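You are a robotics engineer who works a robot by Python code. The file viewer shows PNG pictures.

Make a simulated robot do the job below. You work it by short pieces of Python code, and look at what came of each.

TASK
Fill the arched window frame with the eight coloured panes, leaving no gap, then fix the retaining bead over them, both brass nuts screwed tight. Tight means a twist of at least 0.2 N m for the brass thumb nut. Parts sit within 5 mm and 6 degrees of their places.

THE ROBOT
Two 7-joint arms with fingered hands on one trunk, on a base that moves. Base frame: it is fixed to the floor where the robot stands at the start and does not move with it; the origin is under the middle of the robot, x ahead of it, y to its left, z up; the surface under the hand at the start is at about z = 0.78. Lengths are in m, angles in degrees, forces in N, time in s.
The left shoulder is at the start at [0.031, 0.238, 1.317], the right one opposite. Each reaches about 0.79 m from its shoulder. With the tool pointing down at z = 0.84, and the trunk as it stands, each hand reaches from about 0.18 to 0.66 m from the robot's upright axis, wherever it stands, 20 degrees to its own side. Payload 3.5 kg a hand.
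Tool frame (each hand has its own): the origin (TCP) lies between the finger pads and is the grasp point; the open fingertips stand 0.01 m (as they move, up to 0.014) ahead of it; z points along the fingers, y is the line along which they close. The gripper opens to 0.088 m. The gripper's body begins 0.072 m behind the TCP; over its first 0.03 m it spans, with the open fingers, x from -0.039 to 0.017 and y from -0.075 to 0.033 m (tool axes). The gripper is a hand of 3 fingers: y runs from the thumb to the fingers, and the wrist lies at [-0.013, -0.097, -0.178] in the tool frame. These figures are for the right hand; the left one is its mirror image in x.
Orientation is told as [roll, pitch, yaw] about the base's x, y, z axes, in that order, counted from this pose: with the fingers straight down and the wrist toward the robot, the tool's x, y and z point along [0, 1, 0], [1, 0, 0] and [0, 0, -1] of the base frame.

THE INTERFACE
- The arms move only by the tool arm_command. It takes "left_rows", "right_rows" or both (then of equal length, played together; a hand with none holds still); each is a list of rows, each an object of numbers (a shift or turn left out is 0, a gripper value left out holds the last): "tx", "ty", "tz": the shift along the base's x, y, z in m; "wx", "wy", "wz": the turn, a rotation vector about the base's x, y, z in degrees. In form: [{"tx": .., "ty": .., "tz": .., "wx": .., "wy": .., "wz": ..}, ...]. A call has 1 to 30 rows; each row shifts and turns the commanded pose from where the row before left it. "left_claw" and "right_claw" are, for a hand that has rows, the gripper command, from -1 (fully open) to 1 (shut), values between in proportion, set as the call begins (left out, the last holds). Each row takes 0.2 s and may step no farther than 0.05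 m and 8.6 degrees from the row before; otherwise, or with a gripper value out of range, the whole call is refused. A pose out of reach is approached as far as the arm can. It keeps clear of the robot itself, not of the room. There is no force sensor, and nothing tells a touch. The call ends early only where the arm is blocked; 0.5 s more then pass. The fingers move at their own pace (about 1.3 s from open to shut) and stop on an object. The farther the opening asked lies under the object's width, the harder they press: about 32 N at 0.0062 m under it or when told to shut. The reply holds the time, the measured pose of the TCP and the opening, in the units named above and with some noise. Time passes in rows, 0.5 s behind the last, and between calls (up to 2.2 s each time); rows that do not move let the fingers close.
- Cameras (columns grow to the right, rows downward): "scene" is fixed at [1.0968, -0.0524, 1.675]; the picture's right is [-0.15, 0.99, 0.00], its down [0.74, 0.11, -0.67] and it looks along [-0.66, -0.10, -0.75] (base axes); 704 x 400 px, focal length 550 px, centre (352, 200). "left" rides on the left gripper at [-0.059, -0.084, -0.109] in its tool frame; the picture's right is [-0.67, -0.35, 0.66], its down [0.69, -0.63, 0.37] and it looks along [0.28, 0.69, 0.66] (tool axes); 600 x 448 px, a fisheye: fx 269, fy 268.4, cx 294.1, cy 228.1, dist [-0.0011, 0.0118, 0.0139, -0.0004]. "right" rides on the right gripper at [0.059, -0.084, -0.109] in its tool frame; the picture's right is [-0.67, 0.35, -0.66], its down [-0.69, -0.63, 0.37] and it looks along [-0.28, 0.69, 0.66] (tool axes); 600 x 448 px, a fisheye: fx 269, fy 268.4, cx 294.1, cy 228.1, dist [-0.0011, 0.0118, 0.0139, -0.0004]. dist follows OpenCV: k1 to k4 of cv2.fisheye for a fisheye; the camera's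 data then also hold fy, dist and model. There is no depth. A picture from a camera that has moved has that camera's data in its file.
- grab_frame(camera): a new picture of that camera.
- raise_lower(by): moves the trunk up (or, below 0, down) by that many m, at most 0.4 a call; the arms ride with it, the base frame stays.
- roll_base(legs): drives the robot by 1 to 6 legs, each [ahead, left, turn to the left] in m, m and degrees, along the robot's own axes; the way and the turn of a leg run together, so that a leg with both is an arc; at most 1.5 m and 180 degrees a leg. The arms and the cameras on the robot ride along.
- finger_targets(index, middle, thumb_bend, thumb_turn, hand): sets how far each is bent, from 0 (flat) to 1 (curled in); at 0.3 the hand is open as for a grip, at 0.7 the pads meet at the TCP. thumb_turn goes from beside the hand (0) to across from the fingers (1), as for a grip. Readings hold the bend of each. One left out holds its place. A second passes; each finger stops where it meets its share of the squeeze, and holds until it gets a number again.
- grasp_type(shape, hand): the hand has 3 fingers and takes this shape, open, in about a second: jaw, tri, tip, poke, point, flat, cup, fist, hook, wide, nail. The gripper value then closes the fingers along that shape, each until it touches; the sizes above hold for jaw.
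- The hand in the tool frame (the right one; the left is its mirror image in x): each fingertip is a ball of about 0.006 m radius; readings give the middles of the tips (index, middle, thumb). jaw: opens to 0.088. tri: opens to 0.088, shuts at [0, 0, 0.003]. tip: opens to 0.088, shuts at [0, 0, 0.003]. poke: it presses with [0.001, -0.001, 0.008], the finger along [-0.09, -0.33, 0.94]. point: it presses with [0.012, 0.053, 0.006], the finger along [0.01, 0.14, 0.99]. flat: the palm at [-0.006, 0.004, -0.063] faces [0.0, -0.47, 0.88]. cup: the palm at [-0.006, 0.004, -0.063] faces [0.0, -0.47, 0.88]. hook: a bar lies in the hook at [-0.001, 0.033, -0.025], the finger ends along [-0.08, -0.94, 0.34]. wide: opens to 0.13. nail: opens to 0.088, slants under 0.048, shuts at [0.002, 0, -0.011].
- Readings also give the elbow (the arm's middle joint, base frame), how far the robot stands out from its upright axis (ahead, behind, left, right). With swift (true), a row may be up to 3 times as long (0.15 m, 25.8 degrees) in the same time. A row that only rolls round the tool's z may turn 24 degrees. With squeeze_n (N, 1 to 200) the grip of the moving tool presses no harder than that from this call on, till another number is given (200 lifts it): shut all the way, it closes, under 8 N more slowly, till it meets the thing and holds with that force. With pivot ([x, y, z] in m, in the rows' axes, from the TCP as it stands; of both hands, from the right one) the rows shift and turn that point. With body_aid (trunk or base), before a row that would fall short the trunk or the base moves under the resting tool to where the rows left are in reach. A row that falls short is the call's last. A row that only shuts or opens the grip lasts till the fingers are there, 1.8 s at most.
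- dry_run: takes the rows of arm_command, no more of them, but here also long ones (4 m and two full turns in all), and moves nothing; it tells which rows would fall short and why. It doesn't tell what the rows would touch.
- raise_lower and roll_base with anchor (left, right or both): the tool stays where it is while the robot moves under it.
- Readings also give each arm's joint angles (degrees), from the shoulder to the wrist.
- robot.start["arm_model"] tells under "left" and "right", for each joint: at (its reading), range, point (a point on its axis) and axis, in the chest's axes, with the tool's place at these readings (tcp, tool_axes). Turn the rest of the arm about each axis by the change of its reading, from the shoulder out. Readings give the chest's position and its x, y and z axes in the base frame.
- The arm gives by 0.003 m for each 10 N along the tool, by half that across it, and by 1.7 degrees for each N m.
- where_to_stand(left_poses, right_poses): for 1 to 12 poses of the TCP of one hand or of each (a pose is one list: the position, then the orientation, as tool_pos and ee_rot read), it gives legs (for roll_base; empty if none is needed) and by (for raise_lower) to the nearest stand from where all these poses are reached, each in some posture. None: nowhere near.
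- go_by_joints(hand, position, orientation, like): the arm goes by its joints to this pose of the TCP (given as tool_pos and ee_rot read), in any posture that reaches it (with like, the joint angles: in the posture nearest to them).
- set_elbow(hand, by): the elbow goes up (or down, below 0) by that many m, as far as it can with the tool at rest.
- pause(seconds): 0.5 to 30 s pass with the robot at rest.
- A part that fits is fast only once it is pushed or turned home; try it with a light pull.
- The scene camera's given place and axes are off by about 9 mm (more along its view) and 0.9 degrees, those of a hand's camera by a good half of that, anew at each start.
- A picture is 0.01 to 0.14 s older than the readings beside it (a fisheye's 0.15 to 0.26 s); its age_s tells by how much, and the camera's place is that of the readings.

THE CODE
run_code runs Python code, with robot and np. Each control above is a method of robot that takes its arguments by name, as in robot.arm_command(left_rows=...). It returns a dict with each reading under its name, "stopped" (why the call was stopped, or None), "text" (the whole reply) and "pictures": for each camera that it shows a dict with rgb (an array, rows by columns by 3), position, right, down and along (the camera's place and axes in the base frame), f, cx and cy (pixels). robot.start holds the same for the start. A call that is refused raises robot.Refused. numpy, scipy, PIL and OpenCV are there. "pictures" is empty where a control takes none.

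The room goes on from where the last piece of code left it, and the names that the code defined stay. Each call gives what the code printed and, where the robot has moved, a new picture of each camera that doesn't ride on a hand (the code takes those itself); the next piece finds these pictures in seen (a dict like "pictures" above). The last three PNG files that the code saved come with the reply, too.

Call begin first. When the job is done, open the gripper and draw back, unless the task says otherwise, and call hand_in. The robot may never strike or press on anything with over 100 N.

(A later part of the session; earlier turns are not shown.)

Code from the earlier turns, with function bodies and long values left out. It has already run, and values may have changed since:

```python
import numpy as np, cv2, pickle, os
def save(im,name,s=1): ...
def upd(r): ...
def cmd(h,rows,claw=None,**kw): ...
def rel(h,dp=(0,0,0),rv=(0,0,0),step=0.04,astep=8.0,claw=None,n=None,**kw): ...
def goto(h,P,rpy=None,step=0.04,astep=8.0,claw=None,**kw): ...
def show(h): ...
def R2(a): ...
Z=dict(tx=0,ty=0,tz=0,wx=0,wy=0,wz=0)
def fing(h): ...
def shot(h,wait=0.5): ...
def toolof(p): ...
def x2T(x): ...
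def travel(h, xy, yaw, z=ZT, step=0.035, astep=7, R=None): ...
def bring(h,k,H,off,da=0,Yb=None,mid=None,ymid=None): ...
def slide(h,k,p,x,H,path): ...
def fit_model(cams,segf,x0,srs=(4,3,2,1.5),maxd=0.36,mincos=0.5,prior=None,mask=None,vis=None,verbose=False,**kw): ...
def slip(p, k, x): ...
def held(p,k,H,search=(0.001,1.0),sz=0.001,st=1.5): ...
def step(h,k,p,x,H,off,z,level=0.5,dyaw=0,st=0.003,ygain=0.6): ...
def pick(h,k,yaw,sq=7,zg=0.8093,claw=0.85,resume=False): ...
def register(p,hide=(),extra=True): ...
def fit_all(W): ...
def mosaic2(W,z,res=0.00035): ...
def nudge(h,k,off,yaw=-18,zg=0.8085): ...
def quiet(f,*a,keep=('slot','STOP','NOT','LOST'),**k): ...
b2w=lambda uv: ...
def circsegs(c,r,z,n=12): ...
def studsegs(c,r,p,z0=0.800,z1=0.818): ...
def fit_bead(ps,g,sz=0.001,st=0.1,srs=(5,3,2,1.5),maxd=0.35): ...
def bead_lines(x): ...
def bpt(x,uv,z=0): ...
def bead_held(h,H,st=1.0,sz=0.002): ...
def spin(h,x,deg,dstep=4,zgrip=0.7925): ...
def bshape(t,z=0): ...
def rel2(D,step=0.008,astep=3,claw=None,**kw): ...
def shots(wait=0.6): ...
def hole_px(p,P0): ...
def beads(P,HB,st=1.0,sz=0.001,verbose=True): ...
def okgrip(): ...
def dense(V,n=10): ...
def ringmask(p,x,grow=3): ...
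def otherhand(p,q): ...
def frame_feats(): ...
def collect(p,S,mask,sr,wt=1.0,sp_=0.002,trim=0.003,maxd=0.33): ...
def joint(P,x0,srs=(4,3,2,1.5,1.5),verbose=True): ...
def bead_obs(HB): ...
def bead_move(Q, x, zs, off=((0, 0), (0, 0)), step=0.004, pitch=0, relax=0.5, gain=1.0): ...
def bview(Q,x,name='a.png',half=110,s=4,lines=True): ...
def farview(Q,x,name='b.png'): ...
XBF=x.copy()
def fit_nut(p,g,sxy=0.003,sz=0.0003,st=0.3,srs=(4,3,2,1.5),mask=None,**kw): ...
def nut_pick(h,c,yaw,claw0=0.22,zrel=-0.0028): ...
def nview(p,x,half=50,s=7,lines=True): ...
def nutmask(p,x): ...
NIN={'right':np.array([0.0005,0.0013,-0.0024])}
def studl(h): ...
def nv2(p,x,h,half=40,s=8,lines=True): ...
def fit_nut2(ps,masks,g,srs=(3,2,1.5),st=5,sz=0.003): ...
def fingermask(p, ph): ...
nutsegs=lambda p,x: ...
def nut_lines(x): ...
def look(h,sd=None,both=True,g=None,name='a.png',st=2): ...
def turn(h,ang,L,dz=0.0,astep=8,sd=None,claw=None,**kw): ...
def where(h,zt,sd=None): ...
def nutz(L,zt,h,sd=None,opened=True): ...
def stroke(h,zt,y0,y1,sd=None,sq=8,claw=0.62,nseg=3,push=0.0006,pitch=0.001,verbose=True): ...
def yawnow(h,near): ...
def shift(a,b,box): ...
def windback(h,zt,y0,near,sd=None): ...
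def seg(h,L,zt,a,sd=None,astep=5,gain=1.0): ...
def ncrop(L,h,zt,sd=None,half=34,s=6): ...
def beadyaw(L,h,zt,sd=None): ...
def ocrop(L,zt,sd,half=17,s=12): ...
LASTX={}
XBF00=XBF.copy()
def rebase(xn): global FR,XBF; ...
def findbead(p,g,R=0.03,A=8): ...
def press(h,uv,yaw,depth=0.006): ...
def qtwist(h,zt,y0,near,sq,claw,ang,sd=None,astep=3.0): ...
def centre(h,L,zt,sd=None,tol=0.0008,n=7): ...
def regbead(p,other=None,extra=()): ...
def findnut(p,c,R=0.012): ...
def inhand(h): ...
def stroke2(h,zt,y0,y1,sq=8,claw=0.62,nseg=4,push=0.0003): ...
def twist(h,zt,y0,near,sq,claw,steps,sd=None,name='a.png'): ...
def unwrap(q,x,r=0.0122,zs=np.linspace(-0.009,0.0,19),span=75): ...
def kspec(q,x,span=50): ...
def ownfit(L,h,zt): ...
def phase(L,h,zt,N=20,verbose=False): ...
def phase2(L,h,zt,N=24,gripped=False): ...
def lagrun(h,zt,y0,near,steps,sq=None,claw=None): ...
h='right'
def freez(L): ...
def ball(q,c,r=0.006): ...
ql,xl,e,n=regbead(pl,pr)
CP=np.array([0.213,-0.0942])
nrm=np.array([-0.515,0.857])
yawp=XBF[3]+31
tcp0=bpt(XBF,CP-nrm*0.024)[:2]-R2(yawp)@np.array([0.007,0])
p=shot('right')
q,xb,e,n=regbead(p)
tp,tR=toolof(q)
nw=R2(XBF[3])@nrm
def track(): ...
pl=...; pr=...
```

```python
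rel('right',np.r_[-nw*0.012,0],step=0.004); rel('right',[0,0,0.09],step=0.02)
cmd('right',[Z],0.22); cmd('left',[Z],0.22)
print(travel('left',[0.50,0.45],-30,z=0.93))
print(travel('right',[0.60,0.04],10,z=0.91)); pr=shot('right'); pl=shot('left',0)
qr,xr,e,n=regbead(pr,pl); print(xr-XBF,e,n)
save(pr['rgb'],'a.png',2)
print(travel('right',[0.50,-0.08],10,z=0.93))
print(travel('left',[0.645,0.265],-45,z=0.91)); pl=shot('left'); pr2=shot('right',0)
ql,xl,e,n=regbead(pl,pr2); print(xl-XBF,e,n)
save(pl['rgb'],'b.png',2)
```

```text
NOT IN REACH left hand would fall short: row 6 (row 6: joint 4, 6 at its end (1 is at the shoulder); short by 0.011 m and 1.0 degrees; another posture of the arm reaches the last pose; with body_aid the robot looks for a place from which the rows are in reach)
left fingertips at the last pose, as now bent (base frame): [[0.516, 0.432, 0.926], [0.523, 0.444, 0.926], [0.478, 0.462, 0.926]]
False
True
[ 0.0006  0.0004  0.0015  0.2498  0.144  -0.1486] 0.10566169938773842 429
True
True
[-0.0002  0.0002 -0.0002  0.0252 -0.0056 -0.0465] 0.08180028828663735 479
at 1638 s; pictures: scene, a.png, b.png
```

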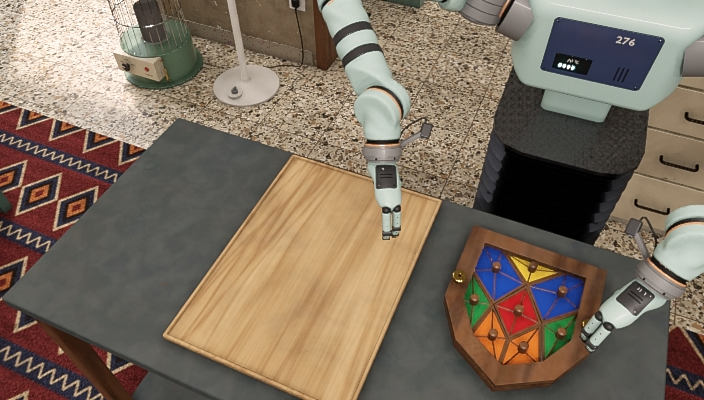

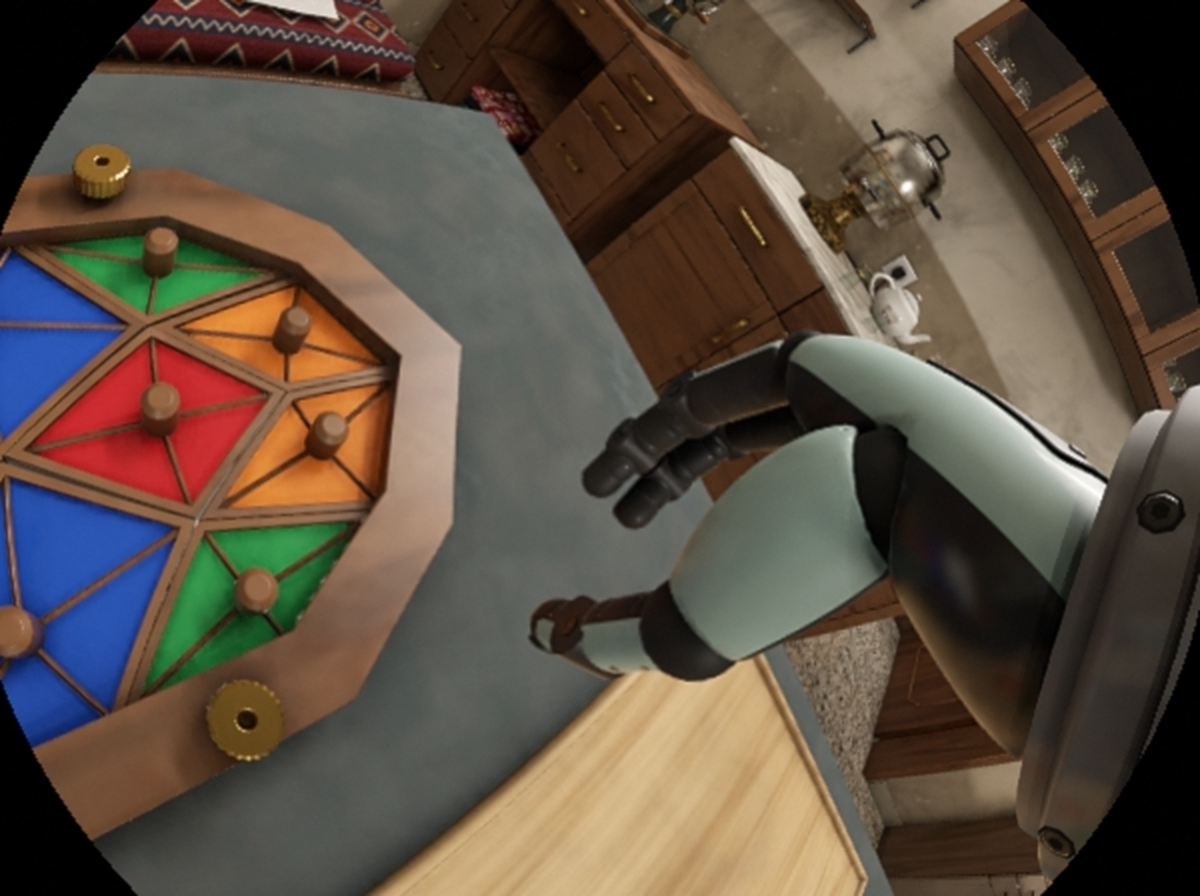

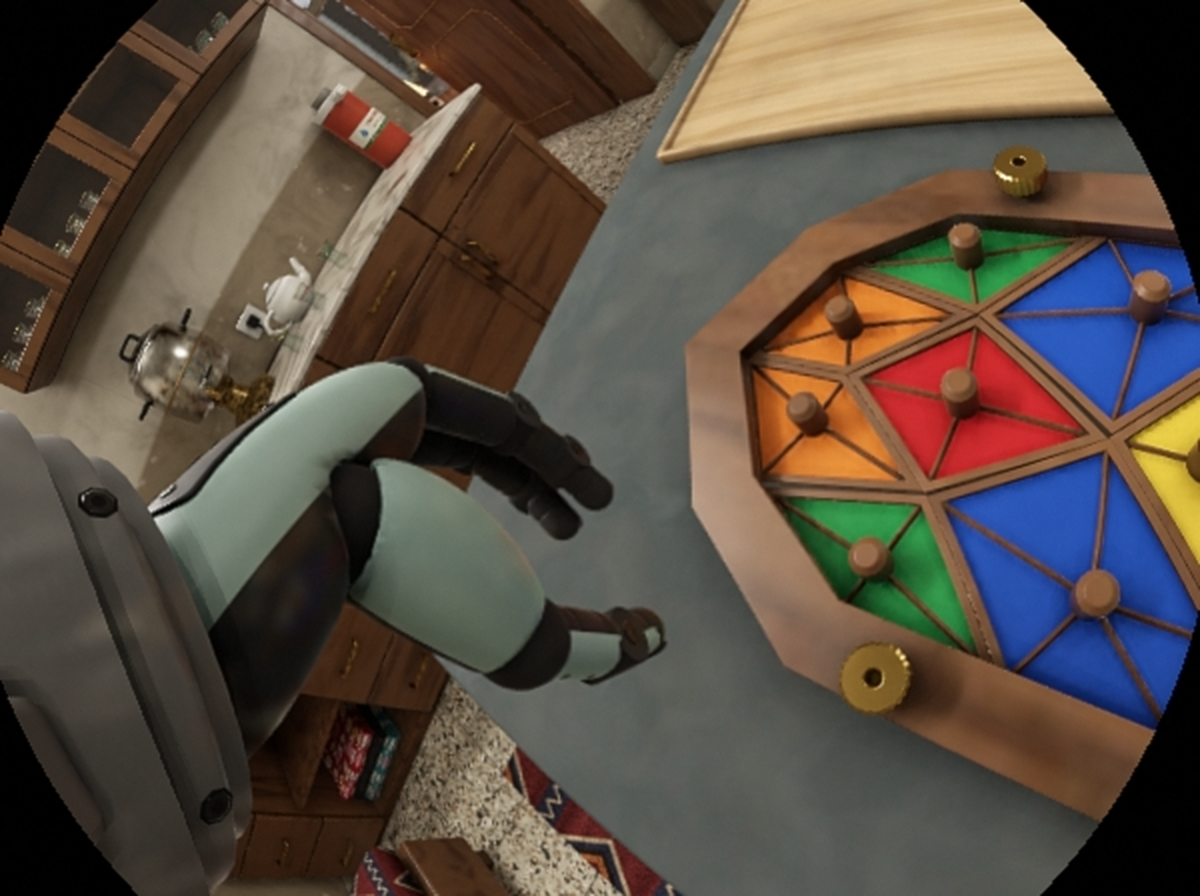

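```python
W=[qr,ql]
print(travel('left',[0.555,0.285],-45,z=0.91)); pl=shot('left'); q3,x3,e,n=regbead(pl,pr2); print(x3-XBF,e,n); W.append(q3)
img=mosaic2(W,0.7965,0.0004)
W2=[]
for q in W:
    q=dict(q); m=q['mask'].copy(); m[ringmask(q,XBF,2)>0]=0; q['mask']=m; W2.append(q)
out=fit_all(W2)
save(img,'a.png')
```

```text
True
[ 0.0004  0.0008 -0.0002  0.0637 -0.0428 -0.1969] 0.09362262838400942 639
red slot err u,v mm [-0.3   0.13] z 0.7964 yaw -1.84 tilt [0.25 0.17] 0.21 398
yel slot err u,v mm [0.4  1.21] z 0.7955 yaw 0.40 tilt [ 0.62 -4.88] 0.2 109
g1 slot err u,v mm [-0.23 -0.47] z 0.7973 yaw -0.72 tilt [ 0.7 -0.1] 0.24 268
g2 slot err u,v mm [-1.73 -0.49] z 0.7967 yaw -0.94 tilt [0.27 0.31] 0.23 185
b1 slot err u,v mm [-1.51  0.06] z 0.7966 yaw -0.22 tilt [0.4  0.08] 0.22 379
b2 slot err u,v mm [-0.15  1.13] z 0.7972 yaw -0.47 tilt [0.28 0.16] 0.26 401
o1 slot err u,v mm [-0.33 -1.9 ] z 0.7956 yaw -0.78 tilt [-0.7   2.72] 0.25 277
o2 slot err u,v mm [-0.48 -1.59] z 0.7958 yaw -1.10 tilt [2.84 0.08] 0.23 200
at 1641 s; pictures: scene, a.png
```

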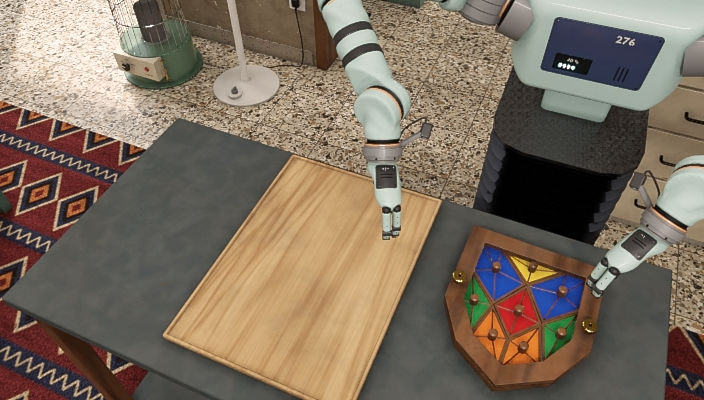

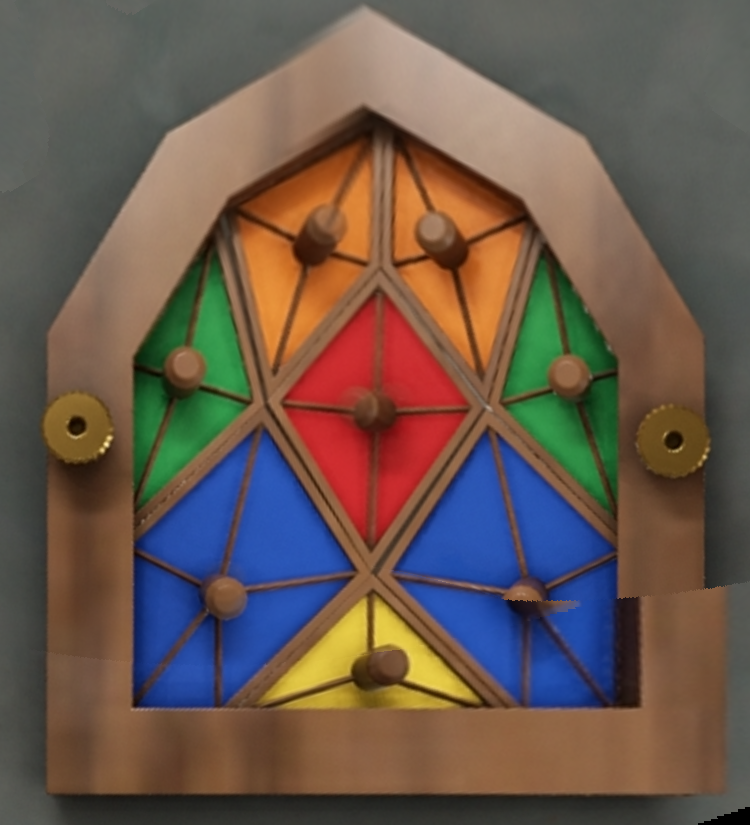

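```python
print(travel('left',[0.60,0.42],-55,z=0.97))
for xy,yaw in (([0.50,0.07],10),([0.56,0.10],0)):
    if travel('right',xy,yaw,z=0.89):
        pr=shot('right'); q,xq,e,n=regbead(pr,shot('left',0)); print(xq-XBF,e,n)
        q=dict(q); m=q['mask'].copy(); m[ringmask(q,XBF,2)>0]=0; q['mask']=m; W2.append(q)
out=fit_all(W2)
save(W2[-2]['rgb'],'a.png',2)
```

```text
True
[ 0.001   0.0004  0.0002  0.0818  0.0277 -0.0643] 0.0996902269527731 709
[ 0.0015  0.001   0.0011  0.2955 -0.0018 -0.0356] 0.0653254262402675 437
red slot err u,v mm [-0.42  0.08] z 0.7964 yaw -1.82 tilt [ 0.21 -0.02] 0.23 675
yel slot err u,v mm [-0.02  1.19] z 0.7958 yaw -0.20 tilt [-1.9  -2.02] 0.35 245
g1 slot err u,v mm [-0.11 -0.57] z 0.7968 yaw -0.79 tilt [0.31 0.4 ] 0.33 434
g2 slot err u,v mm [-1.88 -0.43] z 0.7967 yaw -0.83 tilt [ 0.02 -0.07] 0.25 365
b1 slot err u,v mm [-1.49  0.06] z 0.7965 yaw -0.30 tilt [ 0.05 -0.1 ] 0.24 736
b2 slot err u,v mm [-0.16  1.07] z 0.7967 yaw -0.52 tilt [-0.09 -0.12] 0.27 708
o1 slot err u,v mm [-0.37 -1.87] z 0.7957 yaw -0.68 tilt [-0.19  2.16] 0.24 454
o2 slot err u,v mm [-0.77 -1.59] z 0.7960 yaw -0.97 tilt [1.85 0.01] 0.22 372
at 1646 s; pictures: scene, a.png
```

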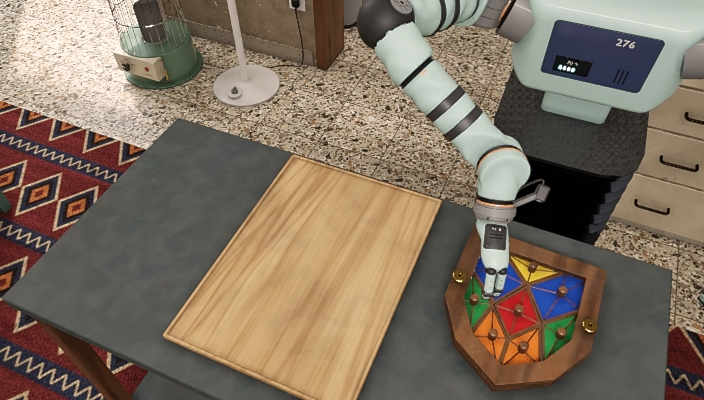

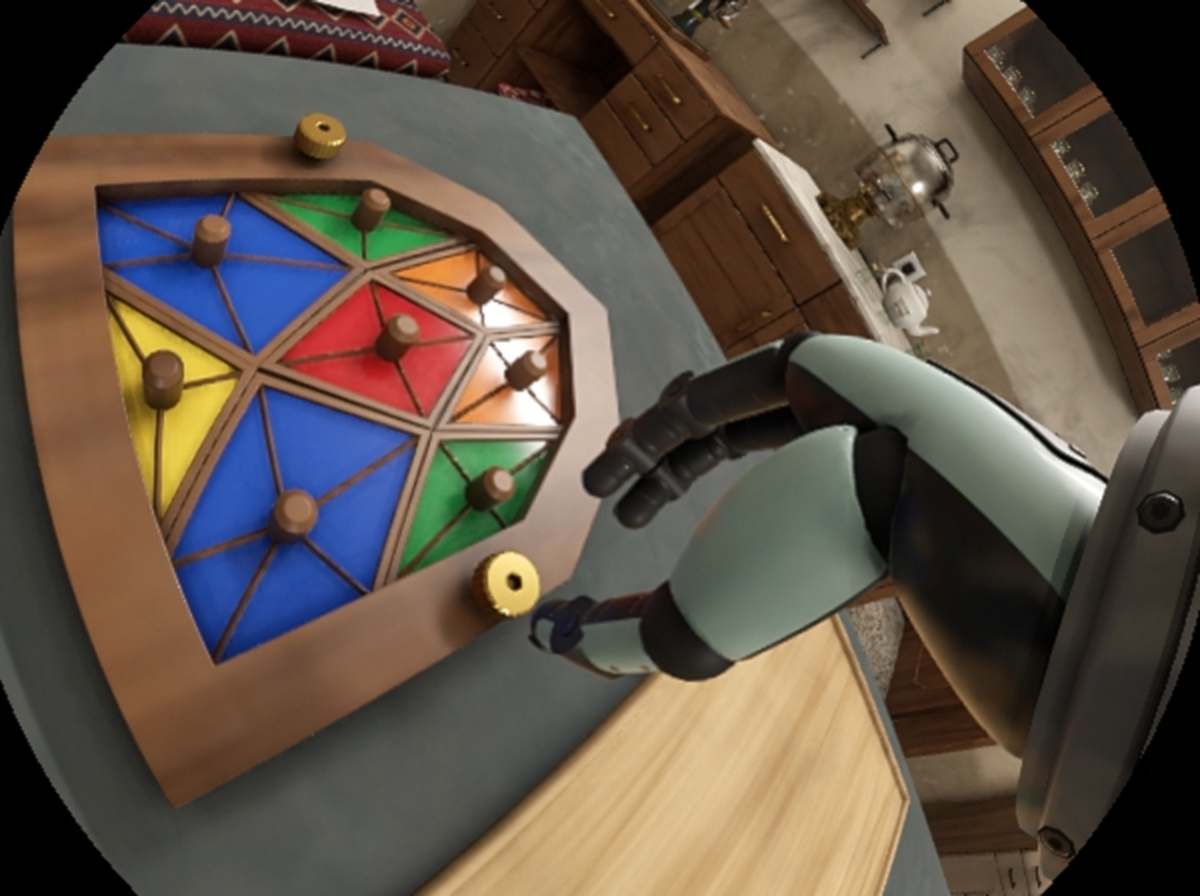

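```python
rel('right',[0,0,0.06],step=0.02)
print(travel('right',[0.47,-0.12],10,z=1.0))
cmd('right',[Z,Z],-1,squeeze_n=200); cmd('left',[Z,Z],-1,squeeze_n=200)
upd(robot.pause(seconds=2)); show('right'); show('left')
sc=robot.grab_frame(camera='scene')['pictures']['scene']
save(cv2.resize(sc['rgb'][200:400,410:640],None,fx=4,fy=4,interpolation=cv2.INTER_CUBIC),'a.png')
save(robot.start['pictures']['scene']['rgb'],'b.png')
```

```text
True
right [0.4702, -0.1207, 1.0006] [0.1, 0.3, 9.9] w 0.0821 q [114.4, 96.1, -107.7, 115.3, 105.2, -46.9, 32.0] elb [0.1076, -0.2318, 1.2383] t 1659.5
left [0.6004, 0.419, 0.9728] [0.1, 0.2, -55.1] w 0.086 q [73.2, 86.7, -60.4, 114.2, 108.1, -57.5, 20.5] elb [0.3826, 0.7344, 1.1665] t 1659.5
at 1660 s; pictures: scene, a.png, b.png
```

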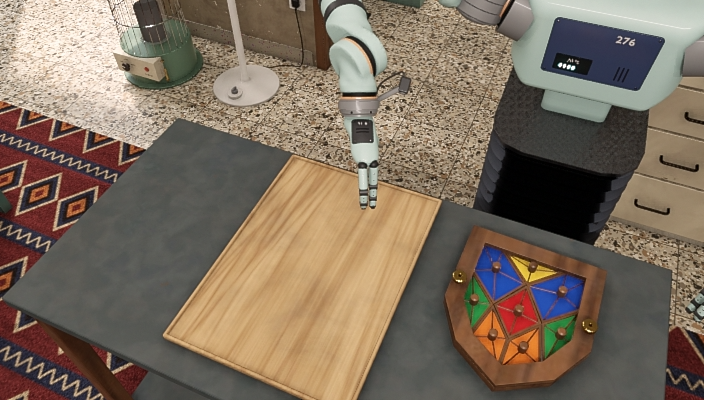

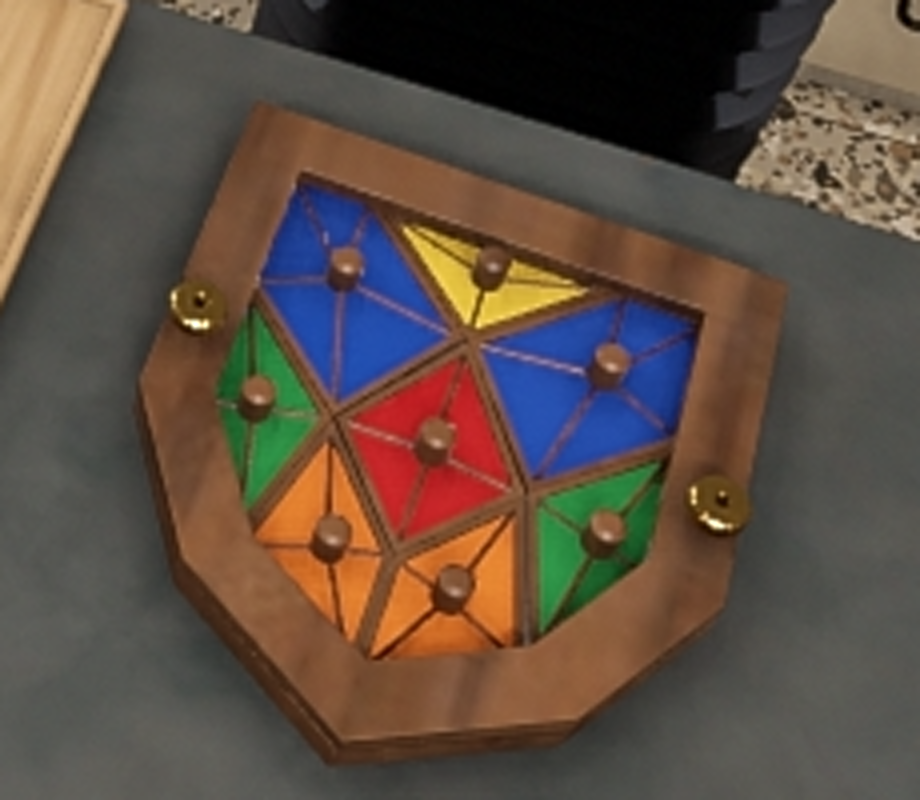

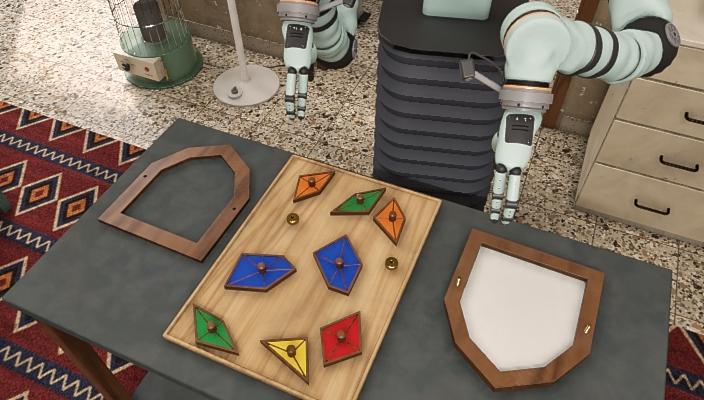

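Request:
hand_in()

```text
Handed in.
```

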